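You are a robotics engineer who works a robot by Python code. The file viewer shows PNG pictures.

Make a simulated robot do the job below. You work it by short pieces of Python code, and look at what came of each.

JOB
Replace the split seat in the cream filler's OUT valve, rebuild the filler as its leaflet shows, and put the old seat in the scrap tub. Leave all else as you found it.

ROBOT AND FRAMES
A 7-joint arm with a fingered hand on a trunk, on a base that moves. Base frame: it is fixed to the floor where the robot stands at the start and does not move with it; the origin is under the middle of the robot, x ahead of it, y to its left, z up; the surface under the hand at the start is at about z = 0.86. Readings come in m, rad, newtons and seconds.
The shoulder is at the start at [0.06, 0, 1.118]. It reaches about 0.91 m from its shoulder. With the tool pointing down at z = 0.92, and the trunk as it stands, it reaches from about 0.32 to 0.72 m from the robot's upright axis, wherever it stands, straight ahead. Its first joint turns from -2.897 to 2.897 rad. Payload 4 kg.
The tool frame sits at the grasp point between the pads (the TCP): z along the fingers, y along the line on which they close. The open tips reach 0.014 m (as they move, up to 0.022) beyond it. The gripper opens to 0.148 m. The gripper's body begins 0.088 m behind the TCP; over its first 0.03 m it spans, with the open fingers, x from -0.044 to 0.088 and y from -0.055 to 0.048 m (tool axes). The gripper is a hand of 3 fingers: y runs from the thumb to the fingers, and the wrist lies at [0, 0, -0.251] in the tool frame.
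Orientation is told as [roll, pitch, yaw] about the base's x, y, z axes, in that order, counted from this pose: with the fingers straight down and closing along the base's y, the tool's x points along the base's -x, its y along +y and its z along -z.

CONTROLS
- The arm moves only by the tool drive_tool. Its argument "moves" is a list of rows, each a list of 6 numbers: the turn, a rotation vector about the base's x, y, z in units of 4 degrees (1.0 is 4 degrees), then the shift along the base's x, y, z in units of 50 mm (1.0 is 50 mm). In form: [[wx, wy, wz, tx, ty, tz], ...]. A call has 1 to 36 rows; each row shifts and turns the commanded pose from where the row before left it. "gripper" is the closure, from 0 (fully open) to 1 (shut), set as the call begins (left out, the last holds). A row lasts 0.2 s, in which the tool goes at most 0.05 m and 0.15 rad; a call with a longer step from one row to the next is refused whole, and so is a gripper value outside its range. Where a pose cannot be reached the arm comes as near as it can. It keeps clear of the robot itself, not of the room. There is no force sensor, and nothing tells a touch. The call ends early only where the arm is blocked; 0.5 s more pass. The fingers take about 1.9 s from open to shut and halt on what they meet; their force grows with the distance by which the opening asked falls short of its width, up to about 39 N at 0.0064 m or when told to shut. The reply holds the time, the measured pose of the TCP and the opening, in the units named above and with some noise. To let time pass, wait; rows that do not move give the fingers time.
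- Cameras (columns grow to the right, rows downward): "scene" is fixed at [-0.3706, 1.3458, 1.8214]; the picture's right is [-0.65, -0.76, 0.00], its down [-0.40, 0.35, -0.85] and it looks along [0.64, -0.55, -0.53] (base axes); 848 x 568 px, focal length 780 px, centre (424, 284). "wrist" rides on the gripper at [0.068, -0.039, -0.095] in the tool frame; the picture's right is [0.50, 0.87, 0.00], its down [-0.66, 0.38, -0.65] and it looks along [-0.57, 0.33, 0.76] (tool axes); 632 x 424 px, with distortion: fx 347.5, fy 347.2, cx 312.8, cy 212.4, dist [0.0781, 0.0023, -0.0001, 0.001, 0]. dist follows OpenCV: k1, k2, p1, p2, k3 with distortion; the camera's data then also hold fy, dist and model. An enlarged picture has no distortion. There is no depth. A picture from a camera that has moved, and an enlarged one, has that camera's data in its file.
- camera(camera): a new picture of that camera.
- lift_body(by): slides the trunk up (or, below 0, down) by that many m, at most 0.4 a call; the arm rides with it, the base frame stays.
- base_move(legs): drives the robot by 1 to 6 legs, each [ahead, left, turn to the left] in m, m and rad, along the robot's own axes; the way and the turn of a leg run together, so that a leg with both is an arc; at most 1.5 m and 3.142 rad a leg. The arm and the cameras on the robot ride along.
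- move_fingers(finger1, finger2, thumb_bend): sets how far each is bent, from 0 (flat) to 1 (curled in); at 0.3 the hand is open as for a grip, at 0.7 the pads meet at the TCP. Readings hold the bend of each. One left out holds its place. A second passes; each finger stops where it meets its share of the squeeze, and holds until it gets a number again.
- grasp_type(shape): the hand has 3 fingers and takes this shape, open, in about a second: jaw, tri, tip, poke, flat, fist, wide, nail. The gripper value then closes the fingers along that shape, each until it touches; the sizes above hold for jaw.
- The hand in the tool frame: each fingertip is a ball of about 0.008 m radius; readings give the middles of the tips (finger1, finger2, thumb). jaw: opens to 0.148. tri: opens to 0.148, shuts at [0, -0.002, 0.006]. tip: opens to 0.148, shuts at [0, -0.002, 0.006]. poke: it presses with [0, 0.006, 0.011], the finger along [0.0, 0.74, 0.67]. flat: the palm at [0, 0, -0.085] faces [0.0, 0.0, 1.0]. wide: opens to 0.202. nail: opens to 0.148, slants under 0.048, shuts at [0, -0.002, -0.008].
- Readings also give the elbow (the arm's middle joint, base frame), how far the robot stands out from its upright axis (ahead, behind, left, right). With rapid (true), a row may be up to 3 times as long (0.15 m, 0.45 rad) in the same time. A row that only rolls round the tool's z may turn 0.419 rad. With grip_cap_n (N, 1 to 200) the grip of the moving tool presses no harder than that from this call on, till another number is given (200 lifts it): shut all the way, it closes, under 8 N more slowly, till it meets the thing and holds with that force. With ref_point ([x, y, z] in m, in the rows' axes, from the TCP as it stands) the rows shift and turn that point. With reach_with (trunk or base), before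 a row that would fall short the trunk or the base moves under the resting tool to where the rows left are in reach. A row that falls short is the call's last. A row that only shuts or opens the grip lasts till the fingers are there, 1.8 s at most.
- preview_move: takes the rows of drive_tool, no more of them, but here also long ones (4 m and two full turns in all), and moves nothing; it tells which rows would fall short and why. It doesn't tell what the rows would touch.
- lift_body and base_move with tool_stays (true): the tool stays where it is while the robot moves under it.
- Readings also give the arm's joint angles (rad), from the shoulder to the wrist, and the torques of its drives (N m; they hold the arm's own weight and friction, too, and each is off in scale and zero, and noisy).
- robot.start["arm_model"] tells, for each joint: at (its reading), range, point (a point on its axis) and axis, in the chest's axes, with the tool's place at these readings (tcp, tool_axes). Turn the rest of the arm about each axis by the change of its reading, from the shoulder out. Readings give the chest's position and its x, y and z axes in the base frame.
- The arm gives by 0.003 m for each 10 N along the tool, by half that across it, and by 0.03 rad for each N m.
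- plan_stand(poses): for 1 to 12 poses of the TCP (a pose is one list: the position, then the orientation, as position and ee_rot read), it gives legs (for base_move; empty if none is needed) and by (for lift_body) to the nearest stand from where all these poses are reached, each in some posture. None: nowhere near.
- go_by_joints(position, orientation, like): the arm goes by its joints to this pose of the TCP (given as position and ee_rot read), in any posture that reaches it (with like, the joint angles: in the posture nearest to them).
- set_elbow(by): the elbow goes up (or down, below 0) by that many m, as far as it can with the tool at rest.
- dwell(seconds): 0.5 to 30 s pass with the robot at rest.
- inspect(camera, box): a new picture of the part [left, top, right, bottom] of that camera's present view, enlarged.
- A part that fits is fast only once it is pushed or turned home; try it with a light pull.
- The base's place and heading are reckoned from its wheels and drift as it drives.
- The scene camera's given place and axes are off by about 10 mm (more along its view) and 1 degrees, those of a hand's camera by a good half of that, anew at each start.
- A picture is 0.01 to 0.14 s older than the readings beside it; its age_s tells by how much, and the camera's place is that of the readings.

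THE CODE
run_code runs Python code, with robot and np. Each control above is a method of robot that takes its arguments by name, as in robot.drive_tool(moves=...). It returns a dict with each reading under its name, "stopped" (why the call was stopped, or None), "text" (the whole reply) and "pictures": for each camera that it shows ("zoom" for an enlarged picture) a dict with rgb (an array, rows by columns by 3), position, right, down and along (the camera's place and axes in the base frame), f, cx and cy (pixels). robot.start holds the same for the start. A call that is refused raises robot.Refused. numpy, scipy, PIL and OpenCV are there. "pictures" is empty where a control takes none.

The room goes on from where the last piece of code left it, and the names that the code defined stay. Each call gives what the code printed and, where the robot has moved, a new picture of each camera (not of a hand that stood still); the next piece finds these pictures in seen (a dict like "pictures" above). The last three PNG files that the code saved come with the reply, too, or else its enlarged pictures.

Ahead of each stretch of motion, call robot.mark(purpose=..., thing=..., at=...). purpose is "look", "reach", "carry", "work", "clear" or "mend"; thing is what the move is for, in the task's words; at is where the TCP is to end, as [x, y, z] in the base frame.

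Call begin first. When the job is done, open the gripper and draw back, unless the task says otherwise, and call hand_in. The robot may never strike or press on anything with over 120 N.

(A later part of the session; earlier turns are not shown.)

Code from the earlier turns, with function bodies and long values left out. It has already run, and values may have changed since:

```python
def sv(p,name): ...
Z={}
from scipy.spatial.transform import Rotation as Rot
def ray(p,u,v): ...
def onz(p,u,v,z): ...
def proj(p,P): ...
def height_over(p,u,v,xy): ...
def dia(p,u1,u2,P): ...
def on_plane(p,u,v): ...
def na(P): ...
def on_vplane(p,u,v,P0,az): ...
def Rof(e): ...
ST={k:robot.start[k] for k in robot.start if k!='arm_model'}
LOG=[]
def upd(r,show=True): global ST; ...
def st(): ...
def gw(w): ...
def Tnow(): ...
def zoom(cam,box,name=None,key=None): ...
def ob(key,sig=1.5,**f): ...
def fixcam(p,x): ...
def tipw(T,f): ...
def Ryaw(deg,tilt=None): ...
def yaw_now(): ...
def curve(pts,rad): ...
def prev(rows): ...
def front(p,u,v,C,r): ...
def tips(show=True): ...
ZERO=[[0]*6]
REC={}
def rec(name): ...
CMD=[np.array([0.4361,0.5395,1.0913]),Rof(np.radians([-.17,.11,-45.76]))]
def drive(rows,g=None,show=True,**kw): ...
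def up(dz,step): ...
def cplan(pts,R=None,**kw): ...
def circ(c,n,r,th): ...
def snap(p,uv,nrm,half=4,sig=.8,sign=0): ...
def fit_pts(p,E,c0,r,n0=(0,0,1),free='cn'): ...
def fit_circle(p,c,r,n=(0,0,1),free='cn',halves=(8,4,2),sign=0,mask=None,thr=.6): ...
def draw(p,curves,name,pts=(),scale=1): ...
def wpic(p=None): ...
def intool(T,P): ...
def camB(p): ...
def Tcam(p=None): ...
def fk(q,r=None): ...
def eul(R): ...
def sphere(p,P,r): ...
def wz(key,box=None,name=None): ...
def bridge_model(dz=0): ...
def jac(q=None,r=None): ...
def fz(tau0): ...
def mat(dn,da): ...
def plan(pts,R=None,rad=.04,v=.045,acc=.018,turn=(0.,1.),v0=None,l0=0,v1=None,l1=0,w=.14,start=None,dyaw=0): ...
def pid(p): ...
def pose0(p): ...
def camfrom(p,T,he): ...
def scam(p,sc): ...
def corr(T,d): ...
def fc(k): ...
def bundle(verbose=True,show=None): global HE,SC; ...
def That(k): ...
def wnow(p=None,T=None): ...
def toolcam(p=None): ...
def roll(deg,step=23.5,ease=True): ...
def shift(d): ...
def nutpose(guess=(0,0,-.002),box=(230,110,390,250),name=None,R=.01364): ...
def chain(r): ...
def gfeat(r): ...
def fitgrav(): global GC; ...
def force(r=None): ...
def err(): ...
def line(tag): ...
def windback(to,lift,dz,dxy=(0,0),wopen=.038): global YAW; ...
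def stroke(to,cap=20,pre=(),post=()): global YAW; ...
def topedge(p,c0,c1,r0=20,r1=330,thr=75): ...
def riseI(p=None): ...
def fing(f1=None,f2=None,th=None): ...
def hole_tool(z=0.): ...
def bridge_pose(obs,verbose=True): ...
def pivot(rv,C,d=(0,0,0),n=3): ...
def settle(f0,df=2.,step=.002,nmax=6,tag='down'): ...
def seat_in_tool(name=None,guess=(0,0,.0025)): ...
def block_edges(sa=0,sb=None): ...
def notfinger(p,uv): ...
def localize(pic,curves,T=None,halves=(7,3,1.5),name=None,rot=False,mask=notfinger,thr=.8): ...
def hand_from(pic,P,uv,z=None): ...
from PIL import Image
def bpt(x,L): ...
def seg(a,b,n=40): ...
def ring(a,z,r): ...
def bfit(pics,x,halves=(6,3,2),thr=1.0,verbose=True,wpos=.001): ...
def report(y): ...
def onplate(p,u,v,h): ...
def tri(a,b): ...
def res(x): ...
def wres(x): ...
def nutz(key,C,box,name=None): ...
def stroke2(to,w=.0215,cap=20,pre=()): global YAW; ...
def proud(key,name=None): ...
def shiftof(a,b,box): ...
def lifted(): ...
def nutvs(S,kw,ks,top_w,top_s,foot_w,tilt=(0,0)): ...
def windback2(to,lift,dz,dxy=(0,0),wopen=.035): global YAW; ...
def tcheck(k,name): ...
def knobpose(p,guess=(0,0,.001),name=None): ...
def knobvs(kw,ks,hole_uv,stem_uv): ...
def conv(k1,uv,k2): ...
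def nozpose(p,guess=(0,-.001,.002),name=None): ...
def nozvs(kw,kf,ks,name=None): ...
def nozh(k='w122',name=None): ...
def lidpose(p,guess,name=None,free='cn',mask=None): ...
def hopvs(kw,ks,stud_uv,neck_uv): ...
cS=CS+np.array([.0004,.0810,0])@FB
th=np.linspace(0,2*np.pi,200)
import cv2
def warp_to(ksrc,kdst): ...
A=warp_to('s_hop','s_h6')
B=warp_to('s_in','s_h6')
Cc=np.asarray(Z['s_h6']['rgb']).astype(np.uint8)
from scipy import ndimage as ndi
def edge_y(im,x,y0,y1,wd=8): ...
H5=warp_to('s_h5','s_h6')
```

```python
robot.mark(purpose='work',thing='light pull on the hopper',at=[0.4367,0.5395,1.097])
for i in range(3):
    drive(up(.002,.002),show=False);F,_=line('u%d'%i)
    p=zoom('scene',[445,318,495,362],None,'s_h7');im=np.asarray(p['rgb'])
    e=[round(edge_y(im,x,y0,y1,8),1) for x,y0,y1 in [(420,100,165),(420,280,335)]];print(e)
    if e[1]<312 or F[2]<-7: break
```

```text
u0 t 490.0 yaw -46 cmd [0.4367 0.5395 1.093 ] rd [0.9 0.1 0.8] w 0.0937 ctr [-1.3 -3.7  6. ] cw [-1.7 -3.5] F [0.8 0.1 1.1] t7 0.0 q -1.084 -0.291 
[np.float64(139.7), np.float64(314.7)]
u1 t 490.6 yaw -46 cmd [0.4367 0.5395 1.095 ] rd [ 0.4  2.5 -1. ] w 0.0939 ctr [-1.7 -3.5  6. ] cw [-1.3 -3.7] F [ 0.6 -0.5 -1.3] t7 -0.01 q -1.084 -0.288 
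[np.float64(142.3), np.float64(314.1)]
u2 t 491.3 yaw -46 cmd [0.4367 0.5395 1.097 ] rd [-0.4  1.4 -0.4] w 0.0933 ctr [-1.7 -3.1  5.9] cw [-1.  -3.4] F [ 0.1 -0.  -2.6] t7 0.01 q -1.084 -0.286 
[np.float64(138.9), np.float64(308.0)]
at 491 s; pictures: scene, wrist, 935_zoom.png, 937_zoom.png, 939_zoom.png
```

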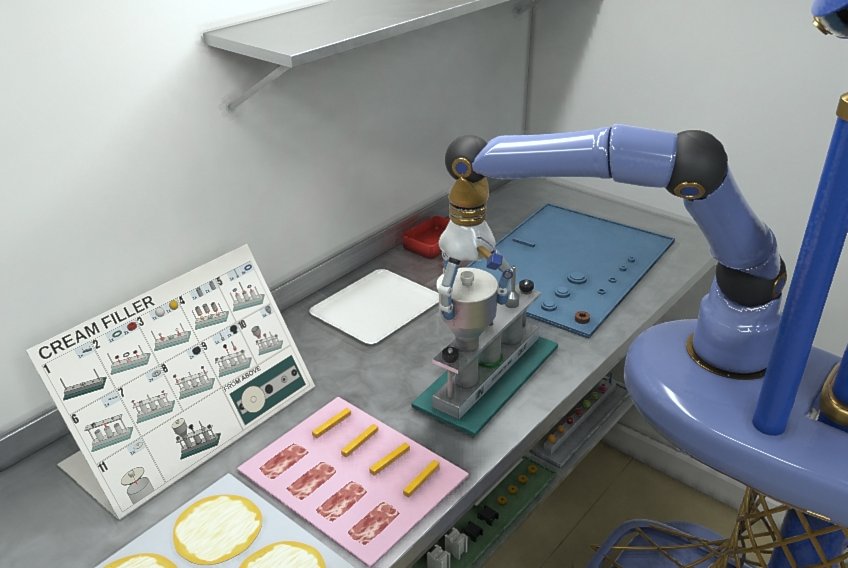

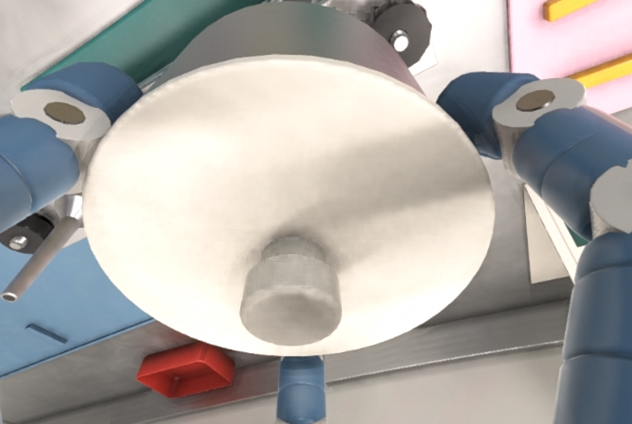

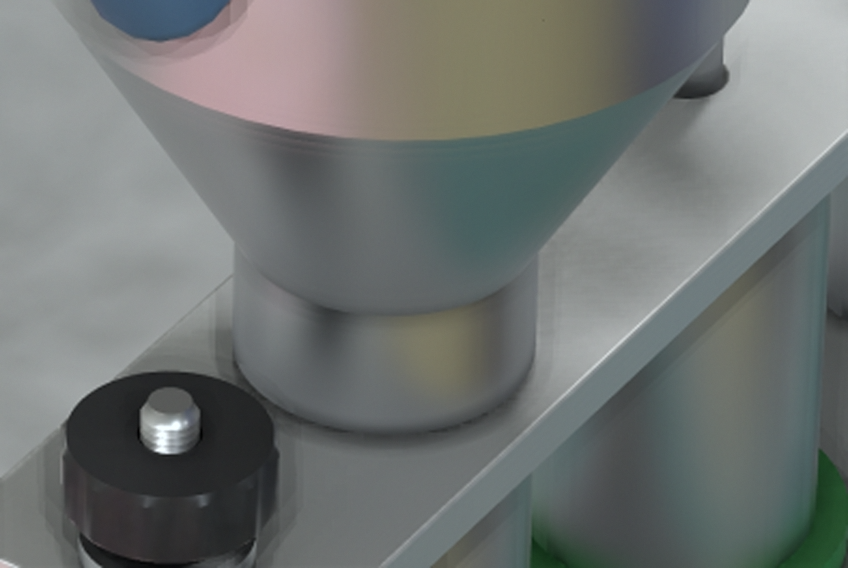

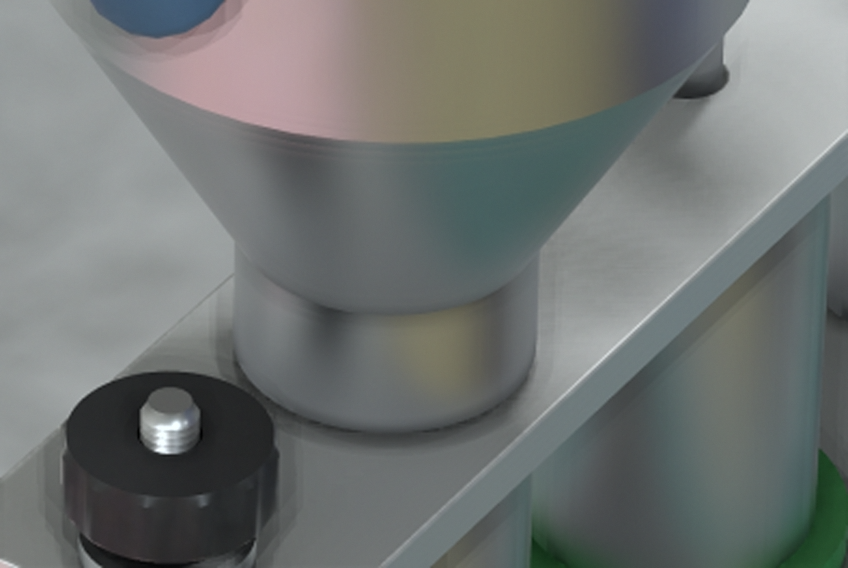

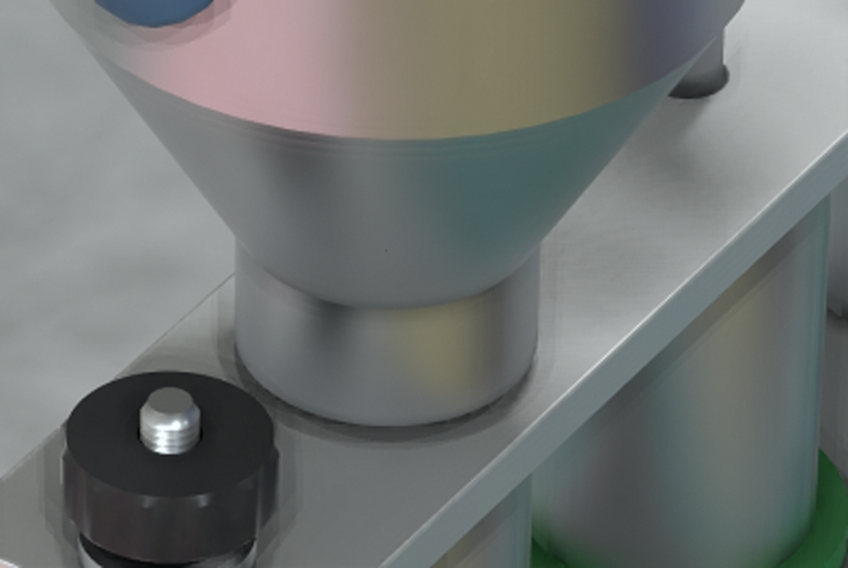

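```python
zoom('scene',[205,305,305,375],'a.png','l1');zoom('scene',[150,335,260,410],'b.png','l2');zoom('scene',[95,380,310,525],'c.png','l3')
print(REC['hopper_on'],REC['hopper_park'])
print([k for k in Z if 'lea' in k or 'l_' in k or k.startswith('l')])
```

```text
{'T': (array([0.4358, 0.5379, 1.0902]), array([[-0.6989,  0.7153, -0.0022],
       [ 0.7153,  0.6988, -0.0035],
       [-0.001 , -0.004 , -1.    ]])), 'st': {'stopped': None, 'text': "time_s: 7.8\nposition: [0.4358, 0.5379, 1.0902]\nee_rot: [-0.004, -0.001, -0.797]\ngripper_width: 0.0913\nshape: jaw\nbend: [0.47, 0.45, 0.45]\nfingertips: [[0.0442, 0.0248, 0.0061], [-0.047, 0.0285, 0.0058], [0.0, -0.0547, 0.0063]]\njoint angles: [-1.115, 0.466, -0.529, 1.471, 0.237, 1.269, -0.056]\njoint torques: [0.28, -14.72, -2.57, -5.86, -0.44, -0.27, 0.0]\nelbow: [0.1992, 0.322, 1.4067]\njoints allow a turn about the tool's z of: [3.665, -3.142]\ntrunk travel left (down, up): [-0.553, 0.037]\nrobot x, y, heading: [0.0673, 0.1445, 0.155]\nstands out: [0.498, 0.346, 0.409, 0.301]\nchest position: [0.071, 0.147, 1.1175]\nchest axes: [[0.9876, 0.157, 0.0001], [-0.157, 0.9876, -0.0003], [-0.0002, 0.0003, 1.0]]", 'time_s': 7.8, 'position': [0.4358, 0.5379, 1.0902], 'ee_rot': [-0.004, -0.001, -0.797], 'gripper_width': 0.0913, 'shape': 'jaw', 'bend': [0.47, 0.45, 0.45], 'fingertips': [[0.0442, 0.0248, 0.0061], [-0.047, 0.0285, 0.0058], [0.0, -0.0547, 0.0063]], 'joint angles': [-1.115, 0.466, -0.529, 1.471, 0.237, 1.269, -0.056], 'joint torques': [0.28, -14.72, -2.57, -5.86, -0.44, -0.27, 0.0], 'elbow': [0.1992, 0.322, 1.4067], "joints allow a turn about the tool's z of": [3.665, -3.142], 'trunk travel left (down, up)': [-0.553, 0.037], 'robot x, y, heading': [0.0673, 0.1445, 0.155], 'stands out': [0.498, 0.346, 0.409, 0.301],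 'chest position': [0.071, 0.147, 1.1175], 'chest axes': [[0.9876, 0.157, 0.0001], [-0.157, 0.9876, -0.0003], [-0.0002, 0.0003, 1.0]]}, 'wrist': {'position': array([0.3592, 0.5594, 1.186 ]), 'right': array([ 0.2675,  0.9636, -0.0017]), 'down': array([ 0.7289, -0.2012,  0.6544]), 'along': array([ 0.6302, -0.1762, -0.7561]), 'f': 347.5, 'cx': 312.8, 'cy': 212.4, 'fy': 347.2, 'dist': array([ 0.0781,  0.0023, -0.0001,  0.001 ,  0.    ]), 'model': 'radial', 'age_s': 0.111, 'rgb': array([[[205, 197, 191],
        [204, 197, 190],
        [205, 197, 190],
        ...,
        [254, 213, 224],
        [255, 214, 225],
        [255, 216, 227]],

       [[205, 197, 191],
        [204, 197, 190],
        [205, 198, 191],
        ...,
        [252, 213, 224],
        [255, 217, 227],
        [255, 219, 229]],

       [[204, 195, 190],
        [205, 197, 192],
        [206, 198, 192],
        ...,
        [255, 219, 229],
        [254, 218, 228],
        [255, 218, 229]],

       ...,

       [[128, 134, 138],
        [128, 134, 138],
        [128, 133, 138],
        ...,
        [ 60,  80, 102],
        [ 60,  81, 103],
        [ 59,  81, 103]],

       [[127, 134, 137],
        [129, 135, 139],
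        [128, 134, 137],
        ...,
        [ 60,  80, 102],
        [ 59,  80, 103],
        [ 59,  80, 103]],

       [[127, 135, 139],
        [128, 136, 139],
        [129, 135, 138],
        ...,
        [ 58,  80, 102],
        [ 60,  81, 104],
        [ 60,  82, 105]]], shape=(424, 632, 3), dtype=uint8)}, 'cmd': (array([0.4352, 0.5377, 1.091 ]), array([[-0.6977,  0.7164, -0.0035],
       [ 0.7164,  0.6977, -0.0007],
       [ 0.0019, -0.003 , -1.    ]]))} {'T': (array([ 0.612 , -0.0567,  0.969 ]), array([[-0.6953,  0.7187,  0.0085],
       [ 0.7187,  0.6953,  0.0013],
       [-0.005 ,  0.007 , -1.    ]])), 'st': {'stopped': None, 'text': 'time_s: 17.5\nposition: [0.612, -0.0567, 0.969]\nee_rot: [0.007, -0.005, -0.802]\ngripper_width: 0.0837\nshape: jaw\nbend: [0.51, 0.45, 0.46]\nfingertips: [[0.0392, 0.0208, 0.0048], [-0.046, 0.0287, 0.0066], [-0.0002, -0.0507, 0.0046]]\njoint angles: [0.119, 0.763, -0.707, 1.485, 0.534, 1.082, -1.548]\njoint torques: [-0.63, -14.29, -1.96, -3.54, 0.11, 0.38, -0.04]\nelbow: [0.3842, 0.1433, 1.3418]\ntrunk travel left (down, up): [-0.553, 0.037]\nrobot x, y, heading: [0.0673, 0.1445, 0.155]\nstands out: [0.58, 0.346, 0.342, 0.341]\nchest position: [0.0724, 0.1482, 1.117]\nchest axes: [[0.9876, 0.1568, 0.0002], [-0.1568, 0.9876, 0.0], [-0.0002, 0.0, 1.0]]', 'time_s': 17.5, 'position': [0.612, -0.0567, 0.969], 'ee_rot': [0.007, -0.005, -0.802], 'gripper_width': 0.0837, 'shape': 'jaw', 'bend': [0.51, 0.45, 0.46], 'fingertips': [[0.0392, 0.0208, 0.0048], [-0.046, 0.0287, 0.0066], [-0.0002, -0.0507, 0.0046]], 'joint angles': [0.119, 0.763, -0.707, 1.485, 0.534, 1.082, -1.548], 'joint torques': [-0.63, -14.29, -1.96, -3.54, 0.11, 0.38, -0.04], 'elbow': [0.3842, 0.1433, 1.3418], 'trunk travel left (down, up)': [-0.553, 0.037], 'robot x,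 y, heading': [0.0673, 0.1445, 0.155], 'stands out': [0.58, 0.346, 0.342, 0.341], 'chest position': [0.0724, 0.1482, 1.117], 'chest axes': [[0.9876, 0.1568, 0.0002], [-0.1568, 0.9876, 0.0], [-0.0002, 0.0, 1.0]]}, 'wrist': {'position': array([ 0.5376, -0.0359,  1.0638]), 'right': array([ 0.2746,  0.9616, -0.0016]), 'down': array([ 0.7226, -0.2053,  0.6601]), 'along': array([ 0.6344, -0.1824, -0.7512]), 'f': 347.5, 'cx': 312.8, 'cy': 212.4, 'fy': 347.2, 'dist': array([ 0.0781,  0.0023, -0.0001,  0.001 ,  0.    ]), 'model': 'radial', 'age_s': 0.085, 'rgb': array([[[101, 125, 145],
        [ 99, 123, 143],
        [100, 123, 143],
        ...,
        [132, 157, 179],
        [132, 157, 179],
        [131, 156, 179]],

       [[ 99, 122, 143],
        [ 99, 122, 144],
        [ 99, 123, 144],
        ...,
        [132, 158, 179],
        [131, 157, 179],
        [129, 155, 177]],

       [[100, 123, 144],
        [100, 123, 144],
        [100, 123, 145],
        ...,
        [130, 156, 178],
        [130, 155, 177],
        [129, 154, 176]],

       ...,

       [[ 72,  82,  93],
        [ 73,  82,  93],
        [ 77,  87,  97],
        ...,
        [ 47,  61,  76],
        [ 48,  62,  77],
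        [ 46,  62,  77]],

       [[ 72,  82,  92],
        [ 73,  83,  93],
        [ 75,  84,  94],
        ...,
        [ 47,  61,  76],
        [ 46,  60,  76],
        [ 47,  63,  77]],

       [[ 73,  82,  93],
        [ 72,  82,  92],
        [ 76,  86,  95],
        ...,
        [ 46,  59,  75],
        [ 47,  61,  76],
        [ 47,  63,  77]]], shape=(424, 632, 3), dtype=uint8)}, 'cmd': (array([ 0.6141, -0.0568,  0.9667]), array([[-0.6947,  0.7193, -0.    ],
       [ 0.7193,  0.6947,  0.    ],
       [-0.    , -0.    , -1.    ]]))}
['s_leaf6', 'l1', 'l2', 'l3']
at 491 s; pictures: a.png, b.png, c.png
```

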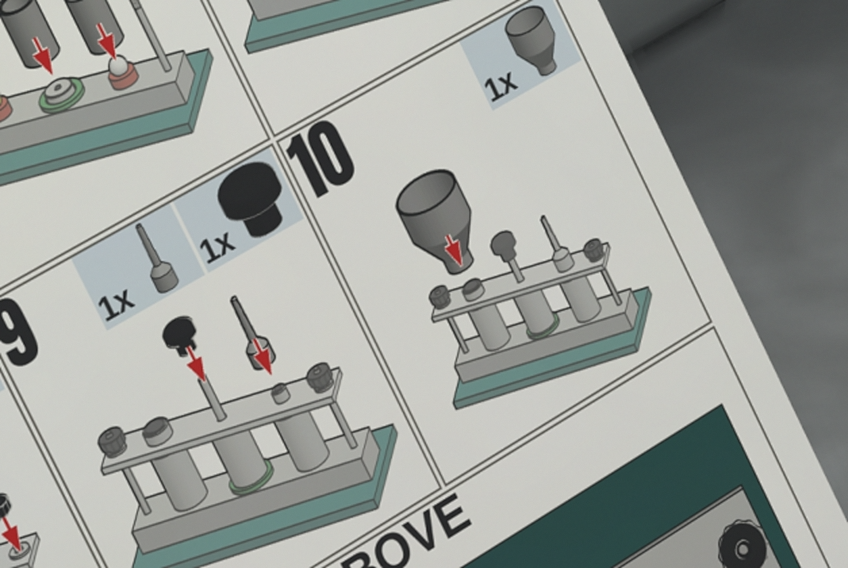

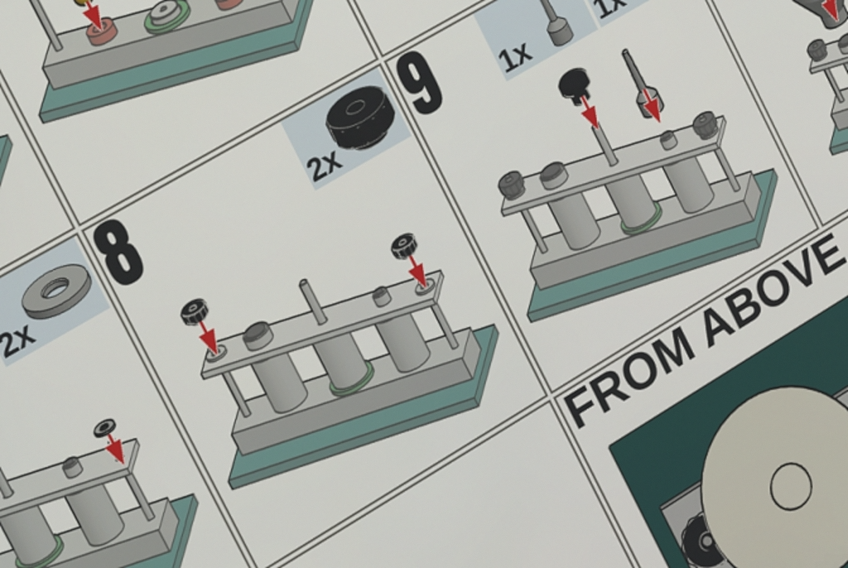

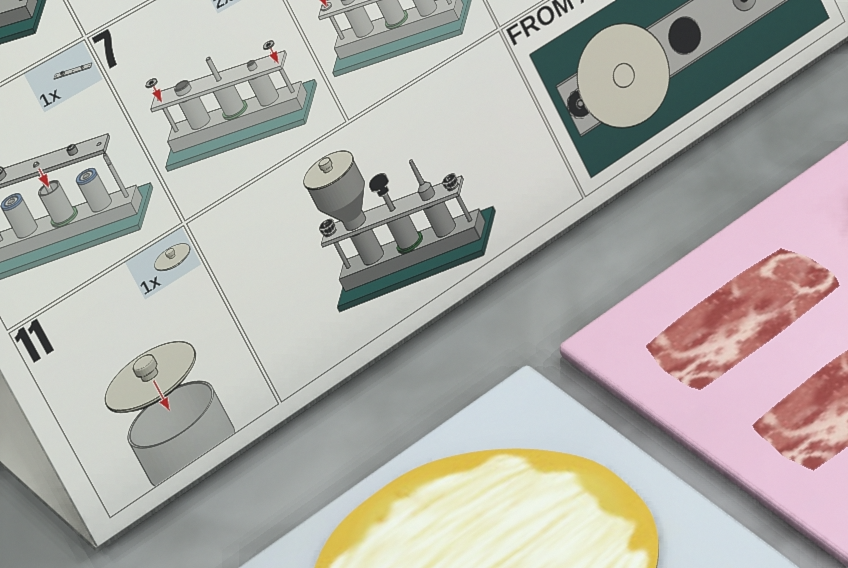

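```python
g_=dict(globals())
for k,v in g_.items():
    if isinstance(v,(list,dict)) and len(v)>8 and not k.startswith('_'):
        e=(v[0] if isinstance(v,list) else next(iter(v.values())))
        print(k,type(v).__name__,len(v),type(e).__name__, (list(e.keys())[:6] if isinstance(e,dict) else ''))
import os;print(len(os.listdir('.')),sorted(os.listdir('.'))[:20])
```

```text
p dict 11 ndarray 
Z dict 289 dict ['position', 'right', 'down', 'along', 'f', 'cx']
sf dict 10 ndarray 
sm dict 10 ndarray 
wf dict 12 ndarray 
wm dict 12 ndarray 
wb dict 12 ndarray 
so dict 10 ndarray 
si dict 10 ndarray 
sh dict 10 ndarray 
sb dict 10 ndarray 
sd dict 10 ndarray 
shd dict 10 ndarray 
o list 9 tuple 
ST dict 19 NoneType 
LOG list 264 dict ['stopped', 'text', 'time_s', 'position', 'ee_rot', 'gripper_width']
OBS list 134 tuple 
PT dict 35 ndarray 
REC dict 32 dict ['T', 'st', 'wrist', 'cmd']
s_ dict 17 NoneType 
PL list 19 tuple 
TOOLPT dict 9 tuple 
PC dict 11 ndarray 
q dict 11 ndarray 
free_t list 15 float 
pI dict 12 ndarray 
p1 dict 11 ndarray 
p2 dict 12 ndarray 
pw dict 14 ndarray 
p0 dict 12 ndarray 
ps dict 12 ndarray 
pic dict 14 ndarray 
s OptimizeResult 12 ndarray 
p8 dict 12 ndarray 
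p9 dict 12 ndarray 
pz dict 11 ndarray 
pf dict 14 ndarray 
ED dict 9 ndarray 
pr dict 11 ndarray 
psr dict 12 ndarray 
pe1 dict 12 ndarray 
pe2 dict 12 ndarray 
p78 dict 11 ndarray 
qf dict 14 ndarray 
ph dict 12 ndarray 
11 ['.link', '.mark', '.new', '.shown', 'a.png', 'b.png', 'c.png', 'd.png', 'now.json', 'pics', 'printed.txt']
at 491 s; pictures: none, as the robot has not moved
```

```python
for r in LOG[:14]:
    try:
        f,tz=force(r);print(r['time_s'],r['position'],r['ee_rot'],r['gripper_width'],f.round(1),tz,r['stopped'])
    except Exception as e: print(r['time_s'],e)
```

```text
2.0 [0.4256, 0.1976, 1.3169] [0.0, 0.0, 0.156] 0.1479 [ 0.1  0.2 -0. ] 0.020666666666666667 None
4.5 [0.4371, 0.5334, 1.1656] [0.003, -0.002, -0.807] 0.1251 [-0.1 -0.1  0.4] -0.019333333333333334 None
5.9 [0.4358, 0.5382, 1.0887] [-0.002, -0.002, -0.794] 0.1251 [-0.1  0.1  0.2] 0.020666666666666667 None
7.8 [0.4358, 0.5379, 1.0902] [-0.004, -0.001, -0.797] 0.0913 [-1.7  0.6 -0.7] 0.010666666666666666 None
8.9 [0.435, 0.5396, 1.1] [-0.001, 0.001, -0.794] 0.0845 [-0.4  0.3 -2.3] 0.010666666666666666 None
14.5 [0.6137, -0.056, 0.9955] [0.002, -0.002, -0.8] 0.0836 [-0.2  0.1 -2.7] 0.07066666666666667 None
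16.0 [0.612, -0.0567, 0.969] [0.005, -0.006, -0.803] 0.0836 [-0.  -0.8  5.1] -0.04933333333333333 None
16.5 [0.6119, -0.0566, 0.969] [0.005, -0.006, -0.803] 0.0836 [ 0.4 -1.1  4.4] 0.04066666666666666 None
17.0 [0.612, -0.0568, 0.969] [0.007, -0.005, -0.802] 0.0837 [ 0.5 -1.1  4.4] -0.019333333333333334 None
17.5 [0.612, -0.0567, 0.969] [0.007, -0.005, -0.802] 0.0837 [ 0.5 -1.5  4.4] -0.029333333333333336 None
20.6 [0.6159, -0.0594, 1.0562] [-0.001, -0.003, -0.8] 0.1364 [ 0.4 -0.3  0.2] -0.029333333333333336 None
24.4 [0.4557, 0.4565, 1.1045] [-0.001, -0.003, -0.8] 0.0585 [0.  0.1 0.2] -0.03933333333333334 None
25.4 [0.4543, 0.4586, 1.0599] [-0.001, -0.003, -0.8] 0.0585 [ 0.  -0.  -0.2] 0.050666666666666665 None
27.1 [0.4542, 0.4586, 1.0598] [-0.001, -0.003, -0.8] 0.0338 [-0.  -0.1  0.6] -0.019333333333333334 None
at 491 s; pictures: none, as the robot has not moved
```

```python
robot.mark(purpose='work',thing='press the hopper home',at=[0.4367,0.5390,1.088])
drive([[0,0,0,0,-.0003/.05,-.002/.05]]*2+[[0,0,0,0,0,-.001/.05]]*2,g=gw(.087),grip_cap_n=30,show=False);F,_=line('p')
for i in range(3):
    if F[2]>13: break
    drive(up(-.002,.002),show=False);F,_=line('p%d'%i)
p=zoom('scene',[445,318,495,362],'a.png','s_h8');im=np.asarray(p['rgb'])
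print([round(edge_y(im,x,y0,y1,8),1) for x,y0,y1 in [(420,100,165),(420,280,335)]])
```

```text
p t 492.6 yaw -46 cmd [0.4367 0.5389 1.091 ] rd [0.9 0.7 3.1] w 0.0902 ctr [-2.3 -3.   6. ] cw [-0.5 -3.7] F [1.2 0.1 3. ] t7 0.09 q -1.08 -0.293 
p0 t 493.0 yaw -46 cmd [0.4367 0.5389 1.089 ] rd [0.8 0.7 4.8] w 0.0901 ctr [-2.3 -3.   6. ] cw [-0.5 -3.7] F [ 2.3 -0.6  8.3] t7 0.1 q -1.08 -0.293 
p1 t 493.4 yaw -46 cmd [0.4367 0.5389 1.087 ] rd [0.8 0.7 6.6] w 0.0901 ctr [-2.  -2.8  5.8] cw [-0.6 -3.4] F [ 1.9 -0.6 13.6] t7 0.1 q -1.079 -0.293 
[np.float64(141.7), np.float64(317.9)]
at 493 s; pictures: scene, wrist, a.png
```

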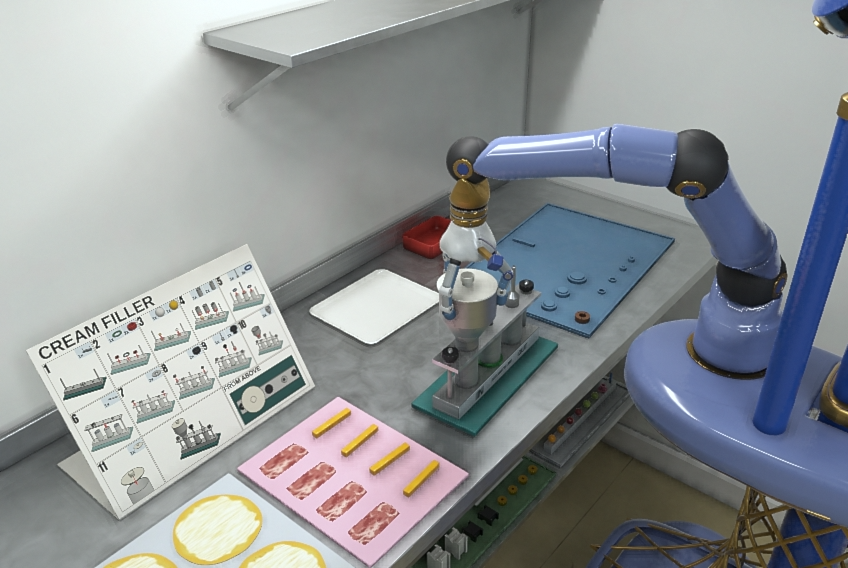

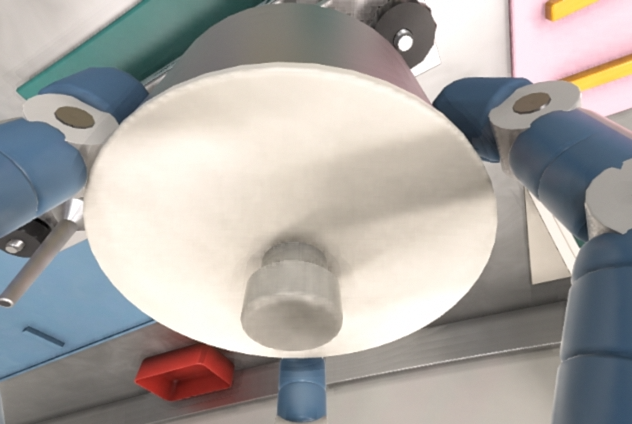

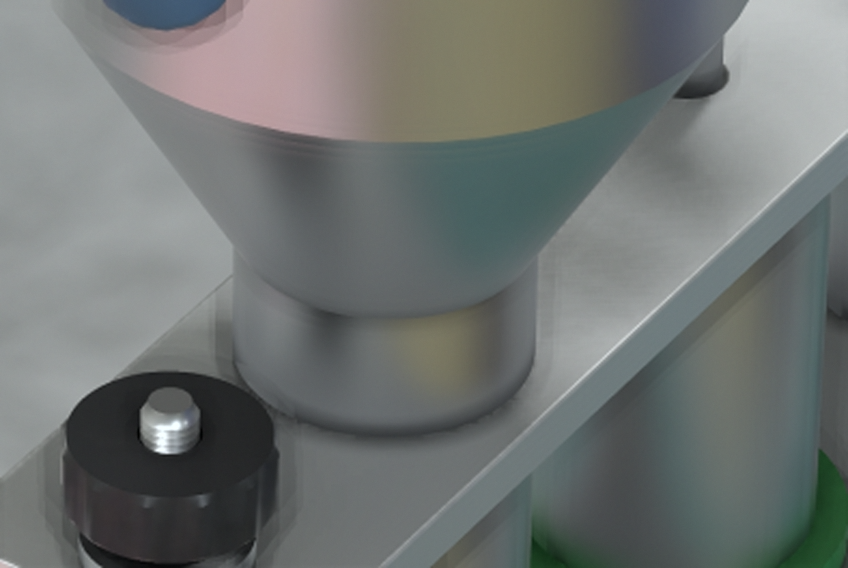

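```python
zoom('scene',[390,200,480,270],'a.png','s_tub')
zoom('wrist',[115,320,255,414],'b.png','w_tub')
zoom('scene',[560,298,606,334],'c.png','s_old')
```

```text
at 493 s; pictures: a.png, b.png, c.png
```

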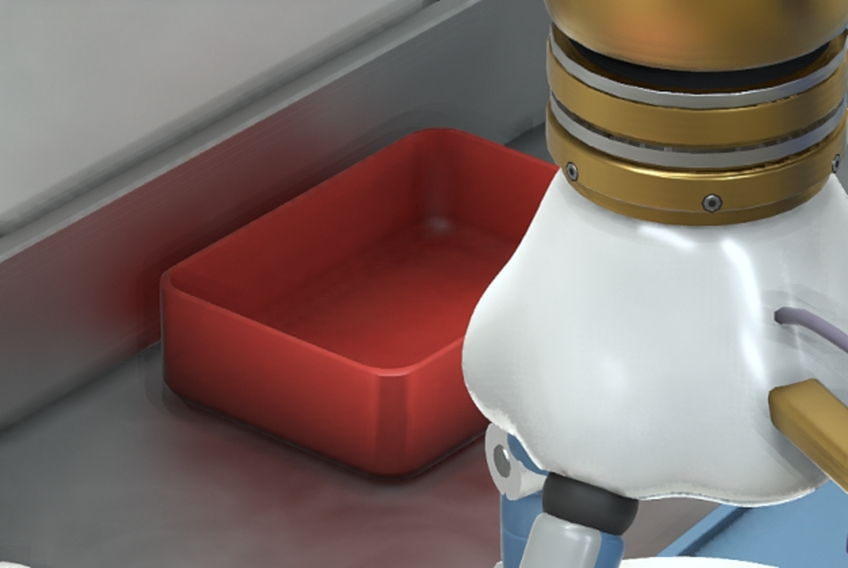

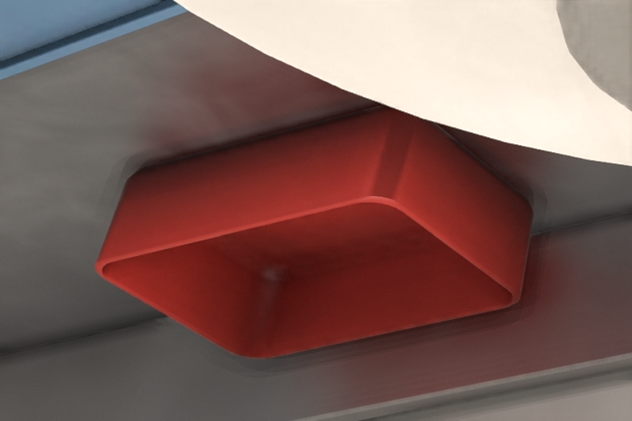

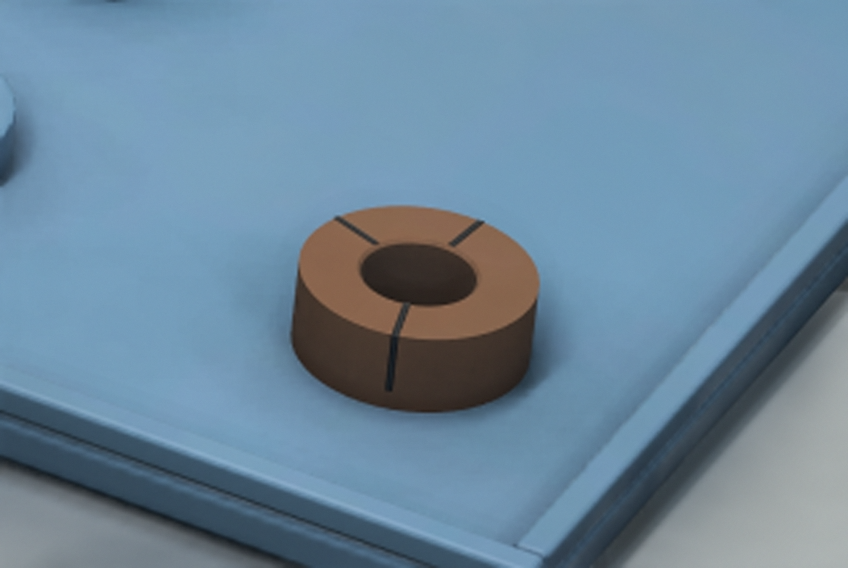

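```python
S=fc('s_tub');Wc=wnow(Z['w_tub'])
cor={'near+a':((391,373),(383,199)),'far+a':((165,275),(517,300)),'far-a':((437,129),(250,356))}
for k,(a,b) in cor.items():
    P1,P2=tri(ray(S,*a),ray(Wc,*b));print(k,P1,P2,np.linalg.norm(P1-P2).round(4))
print('bottom near+a on z',[onz(S,391,478,z) for z in (.86,.864)], onz(Wc,401,108,.862))
print('height',height_over(S,onz(S,391,478,.862),391,373) if False else '')
for z in (.90,.905):
    print(z,[onz(S,*a,z) for a,b in cor.values()],[onz(Wc,*b,z) for a,b in cor.values()],onz(Wc,98,268,z))
So=fc('s_old');print('seat',onz(So,419,272,.881),onz(So,419,272,.883));print(REC['old_park']['T'],REC['old_park']['cmd'],REC['old_park']['st']['gripper_width'],REC['old_park']['st']['fingertips'])
print(ST['text'])
```

```text
near+a [0.8667 0.2343 0.901 ] [0.8667 0.2341 0.9014] 0.0004
far+a [0.9561 0.2462 0.9031] [0.956  0.247  0.9021] 0.0013
far-a [0.9703 0.1206 0.9037] [0.9703 0.1204 0.9039] 0.0003
bottom near+a on z [array([0.8732, 0.2288, 0.86  ]), array([0.8681, 0.2334, 0.864 ])] [0.8722 0.2287 0.862 ]
height 
0.9 [array([0.8681, 0.2331, 0.9   ]), array([0.9605, 0.2425, 0.9   ]), array([0.9757, 0.1157, 0.9   ])] [array([0.8691, 0.2325, 0.9   ]), array([0.9604, 0.2447, 0.9   ]), array([0.9786, 0.1143, 0.9   ])] [0.889  0.1003 0.9   ]
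0.905 [array([0.8614, 0.239 , 0.905 ]), array([0.9534, 0.2484, 0.905 ]), array([0.9685, 0.1223, 0.905 ])] [array([0.8602, 0.2383, 0.905 ]), array([0.9499, 0.2503, 0.905 ]), array([0.9678, 0.1222, 0.905 ])] [0.8798 0.1086 0.905 ]
seat [0.4505 0.1764 0.881 ] [0.4488 0.1789 0.883 ]
(array([0.45  , 0.1787, 0.883 ]), array([[-0.9709,  0.2396,  0.0012],
       [ 0.2396,  0.9709,  0.0007],
       [-0.001 ,  0.001 , -1.    ]])) (array([0.4492, 0.1768, 0.881 ]), array([[-0.9703,  0.2419,  0.    ],
       [ 0.2419,  0.9703, -0.    ],
       [ 0.    ,  0.    , -1.    ]])) 0.0306 [[0.0172, 0.0094, 0.0049], [-0.0183, 0.0105, 0.004], [-0.0001, -0.0204, 0.0046]]
time_s: 493.4
position: [0.4375, 0.5396, 1.0936]
ee_rot: [0.004, 0.002, -0.799]
gripper_width: 0.0901
shape: jaw
bend: [0.47, 0.45, 0.45]
fingertips: [[0.0441, 0.025, 0.0047], [-0.0472, 0.0265, 0.0065], [-0.0003, -0.0566, 0.0061]]
joint angles: [-1.428, 0.644, -1.079, 1.463, 0.572, 1.37, -0.293]
joint torques: [-0.51, -7.94, -0.58, -1.78, 0.35, 0.46, 0.09]
elbow: [0.1615, 0.3716, 1.3779]
joints allow a turn about the tool's z of: [3.665, -2.967]
trunk travel left (down, up): [-0.553, 0.037]
robot x, y, heading: [0.0674, 0.1445, 0.155]
stands out: [0.499, 0.347, 0.41, 0.301]
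chest position: [0.0709, 0.145, 1.1168]
chest axes: [[0.9876, 0.1567, 0.0003], [-0.1567, 0.9876, 0.0005], [-0.0002, -0.0005, 1.0]]
at 493 s; pictures: none, as the robot has not moved
```

```python
robot.mark(purpose='clear',thing='hopper',at=[0.4367,0.5389,1.17])
drive(up(.005,.005),show=False);line('unload')
rows=[ZERO if np.ndim(ZERO)==1 else ZERO[0]]*3+cplan([CMD[0]+[0,0,.08]],v=.035,acc=.014).tolist()
drive(rows,g=gw(.128),show=False);line('up')
p=zoom('scene',[425,262,515,362],'a.png','s_h9')
A=warp_to('s_hop','s_h9');Image.fromarray(np.hstack([A,np.asarray(p['rgb']).astype(np.uint8)])).save('a.png')
```

```text
unload t 494.1 yaw -46 cmd [0.4367 0.5389 1.092 ] rd [1.1 0.9 2.1] w 0.0906 ctr [-2.  -2.8  6.2] cw [-0.6 -3.3] F [1.4 0.3 3.4] t7 0.07 q -1.077 -0.291 
up t 497.2 yaw -46 cmd [0.4367 0.5389 1.172 ] rd [-1.3  0.9 -0.8] w 0.1269 ctr [-0.5  0.1  6.1] cw [ 0.5 -0.3] F [ 0.1 -0.2  0.9] t7 0.03 q -1.114 -0.239
at 497 s; pictures: scene, wrist, a.png
```

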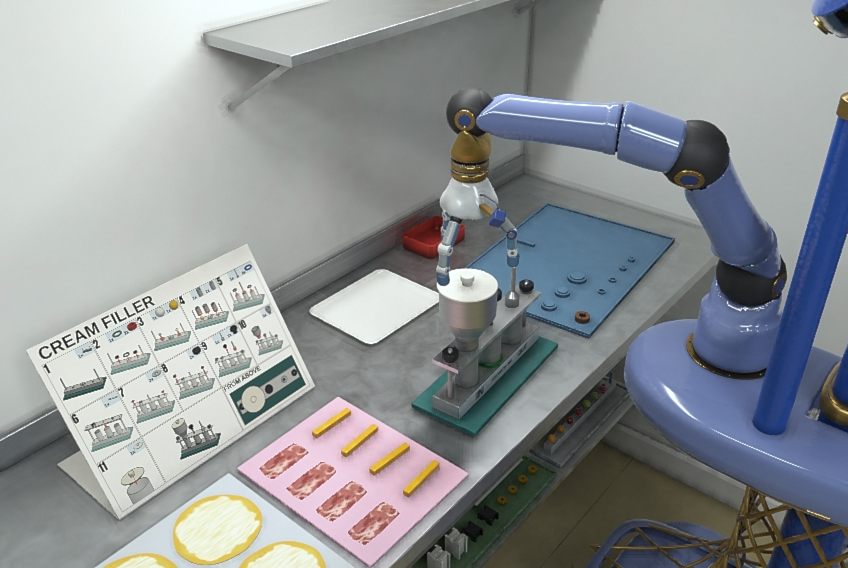

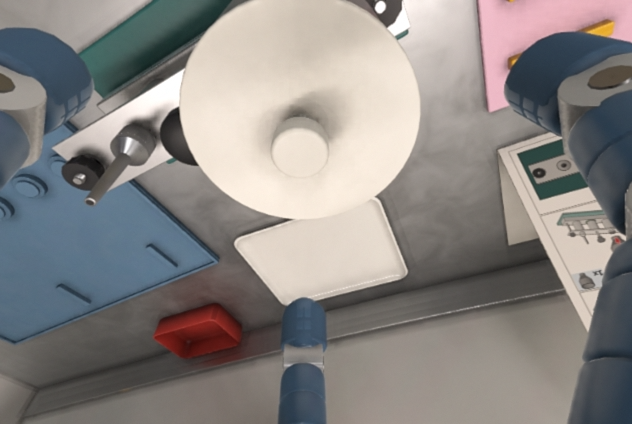

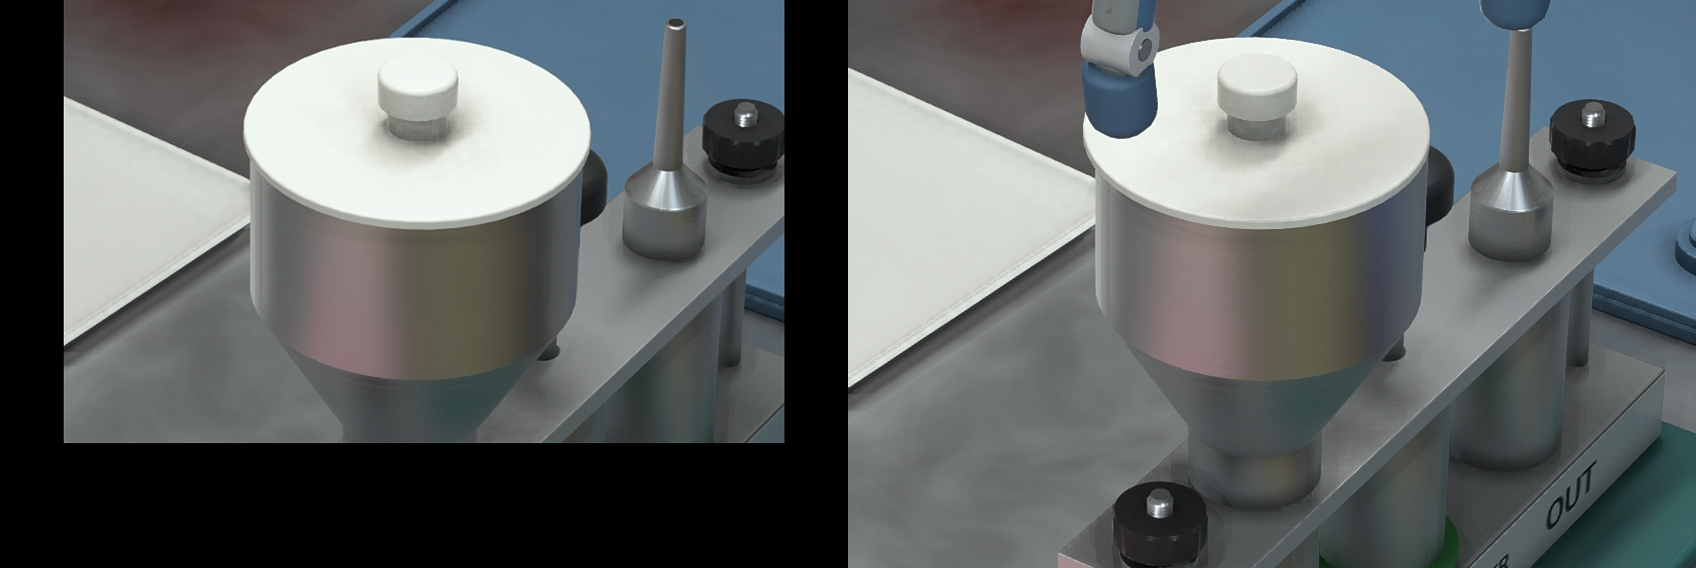

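```python
p=zoom('scene',[434,262,504,312],None,'s_h10')
A=warp_to('s_hop','s_h10');Image.fromarray(np.vstack([A,np.asarray(p['rgb']).astype(np.uint8)])).save('a.png')
zoom('scene',[108,452,168,512],'b.png','l4')
S=fc('s_h10');print('px/mm',np.linalg.norm(np.diff(proj(S,np.array([[.436,.538,1.118],np.array([.436,.538,1.118])+np.array(S['right'])*.001])),axis=0)))
im=np.asarray(p['rgb'])
for x in (180,250,330,410,490,570,640):
    print(x,[round(edge_y(i_,x,y0,y1,2),1) for i_ in (A,im) for y0,y1 in [(40,200),(300,480)]])
```

```text
px/mm 6.7096860151705116
180 [np.float64(122.3), np.float64(402.0), np.float64(79.1), np.float64(410.6)]
250 [np.float64(95.4), np.float64(415.8), np.float64(91.8), np.float64(436.3)]
330 [np.float64(79.2), np.float64(434.8), np.float64(77.6), np.float64(452.3)]
410 [np.float64(74.2), np.float64(457.7), np.float64(74.8), np.float64(458.3)]
490 [np.float64(79.1), np.float64(455.4), np.float64(81.3), np.float64(453.8)]
570 [np.float64(94.3), np.float64(442.5), np.float64(99.5), np.float64(438.3)]
640 [np.float64(119.0), np.float64(420.0), np.float64(127.4), np.float64(412.3)]
at 497 s; pictures: a.png, b.png
```

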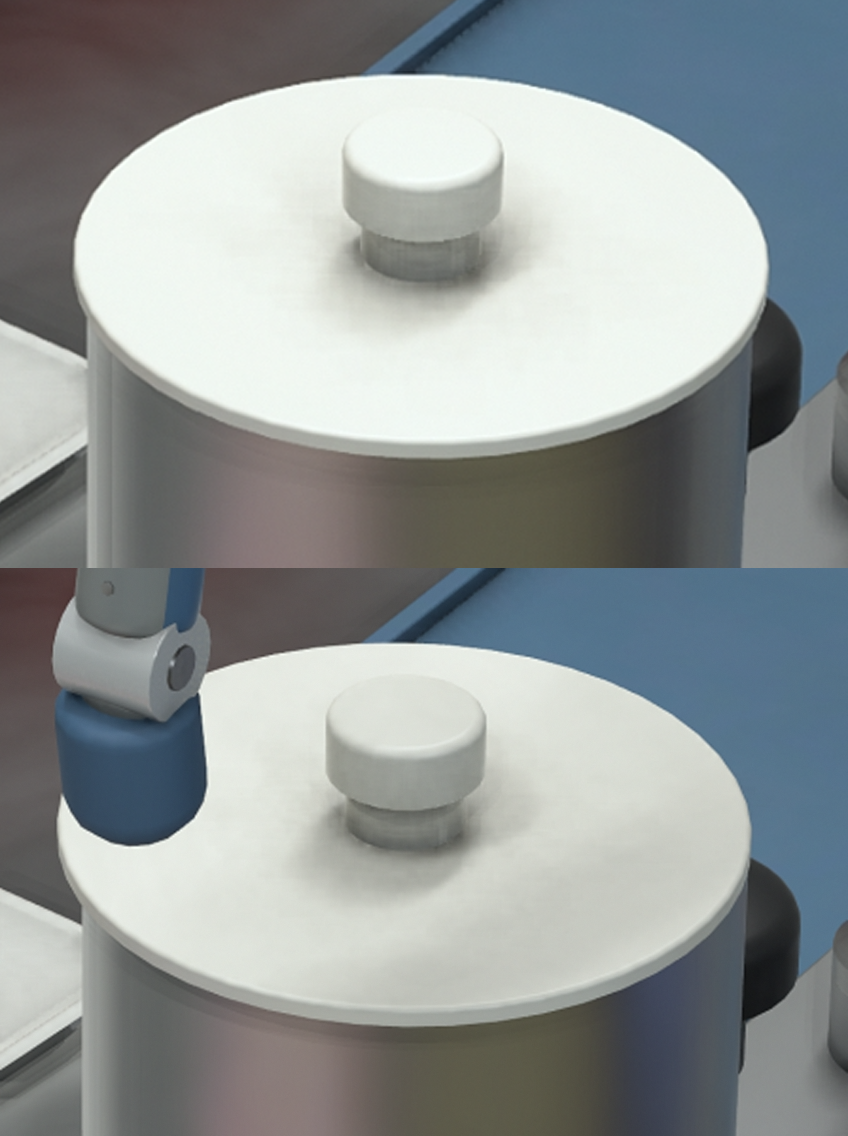

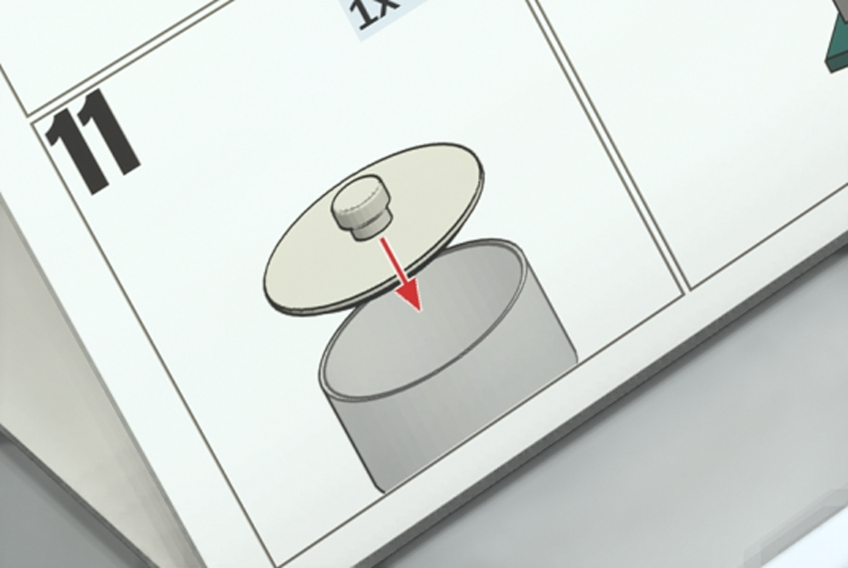

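```python
So=fc('s_old')
rimA=[onz(So,*uv,.873) for uv in [(0,382),(515,550)]];rimB=[onz(So,*uv,.873) for uv in [(515,550),(848,172)]]
print(rimA,rimB)
c0=np.array([.4500,.1775])
def dline(P,L):
    d=(L[1]-L[0])[:2];d/=np.linalg.norm(d);v=P[:2]-L[0][:2];return abs(d[0]*v[1]-d[1]*v[0])
print('seat to rims',dline(c0,rimA),dline(c0,rimB))
R14=Ryaw(-14)
for t in ([.026,.015,0],[-.026,.015,0],[0,-.03,0]):
    P=np.r_[c0,0]+R14@t;print(P,dline(P,rimA).round(4),dline(P,rimB).round(4))
print('seat h',height_over(So,onz(So,412,340,.869),419,272) if False else '', dia if False else '')
# reach at the tub
def Rtub(tilt,yaw=-25,h=5):
    ax=np.array([np.sin(np.radians(h)),-np.cos(np.radians(h)),0]);return Rot.from_rotvec(ax*np.radians(tilt)).as_matrix()@Ryaw(yaw)
print(Rtub(35)[:,2])
for tilt in (28,32,36,40):
    R=Rtub(tilt);rv=Rot.from_matrix(R@Ryaw(-14).T).as_rotvec()
    r1=np.r_[0,0,32/4,(np.array([.449,.177,1.0])-CMD[0])/.05]
    r2=np.r_[rv/np.radians(4),(np.array([.92,.177,.95])-[.449,.177,1.0])/.05];r3=[0,0,0,0.003/.05,0,-.055/.05]
    print(tilt,robot.preview_move(moves=[r1.tolist(),r2.tolist(),r3])['text'])
```

```text
[array([0.4789, 0.2284, 0.873 ]), array([0.4081, 0.2086, 0.873 ])] [array([0.4081, 0.2086, 0.873 ]), array([0.4329, 0.1042, 0.873 ])]
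seat to rims 0.04124784007284218 0.0335593344420708
[0.4284 0.1983 0.    ] 0.0154 0.0173
[0.4789 0.1858 0.    ] 0.0411 0.0635
[0.4427 0.1484 0.    ] 0.0673 0.0198
seat h  
[ 0.5714  0.05   -0.8192]
28 would fall short: row 2, 3 (row 2: the arm is stretched; short by 0.012 m and 0.017 rad; no clear posture reaches the last pose from here; it does with the base 0.1 m ahead and 0.0 to the left; it does with the tool turned by [0.157, -0.489, 0.07] rad about the base axes; with reach_with the robot looks for a place from which the rows are in reach)
fingertips at the last pose, as now bent (base frame): [[0.889, 0.237, 0.873], [0.989, 0.184, 0.924], [0.899, 0.113, 0.873]]
32 every row is in reach
fingertips at the last pose, as now bent (base frame): [[0.89, 0.237, 0.871], [0.986, 0.183, 0.928], [0.901, 0.113, 0.871]]
36 every row is in reach
fingertips at the last pose, as now bent (base frame): [[0.892, 0.238, 0.869], [0.984, 0.183, 0.932], [0.903, 0.113, 0.869]]
40 every row is in reach
fingertips at the last pose, as now bent (base frame): [[0.894, 0.238, 0.868], [0.981, 0.183, 0.937], [0.905, 0.114, 0.867]]
at 497 s; pictures: scene, wrist
```

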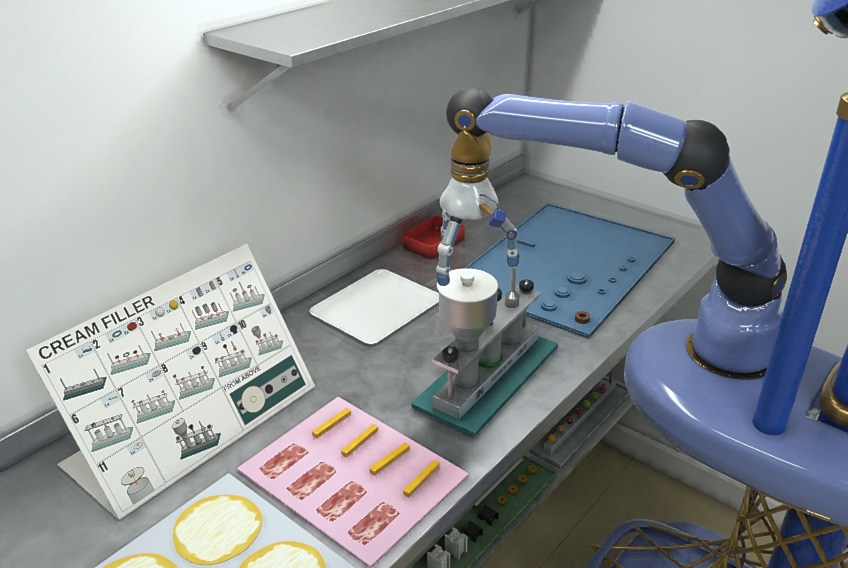

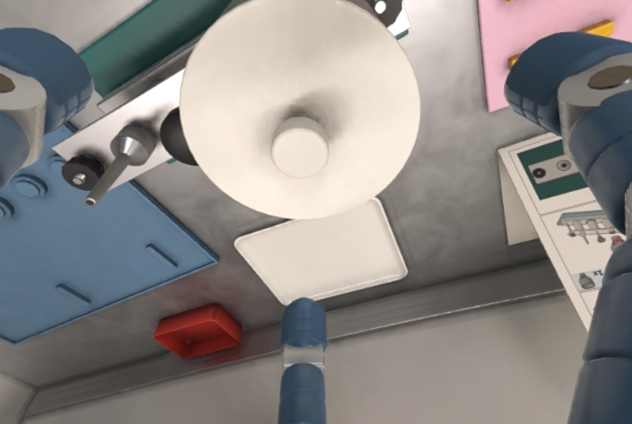

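```python
robot.mark(purpose='reach',thing='old seat',at=[0.4495,0.1765,0.883])
rows=cplan([[.445,.36,1.175],[.4495,.1765,1.05],[.4495,.1765,.905]],R=Ryaw(-14),rad=.07,v=.045,acc=.016,turn=(.12,.75))
print(len(rows));t=robot.preview_move(moves=rows.tolist())['text'];print(t)
if t.startswith('every row'):
    drive(rows,g=gw(.044),show=False);YAW=-14.;line('hover')
    p=wz('w129',None,'a.png');Wn=wnow(p)
    draw(Wn,[circ([.4500,.1772,.881],[0,0,1],.016,th)],'a.png',scale=2)
    zoom('scene',[545,240,625,334],'b.png','s_old2')
```

```text
14
every row is in reach
fingertips at the last pose, as now bent (base frame): [[0.398, 0.227, 0.899], [0.518, 0.197, 0.899], [0.432, 0.108, 0.899]]
hover t 500.4 yaw -14 cmd [0.4495 0.1765 0.905 ] rd [-3.1 -0.3  0.1] w 0.0439 ctr [-0.2 -0.2  6.2] cw [ 0.2 -0.2] F [-0.2  0.3 -2.8] t7 0.06 q -2.105 -0.501
at 500 s; pictures: scene, wrist, a.png, b.png
```

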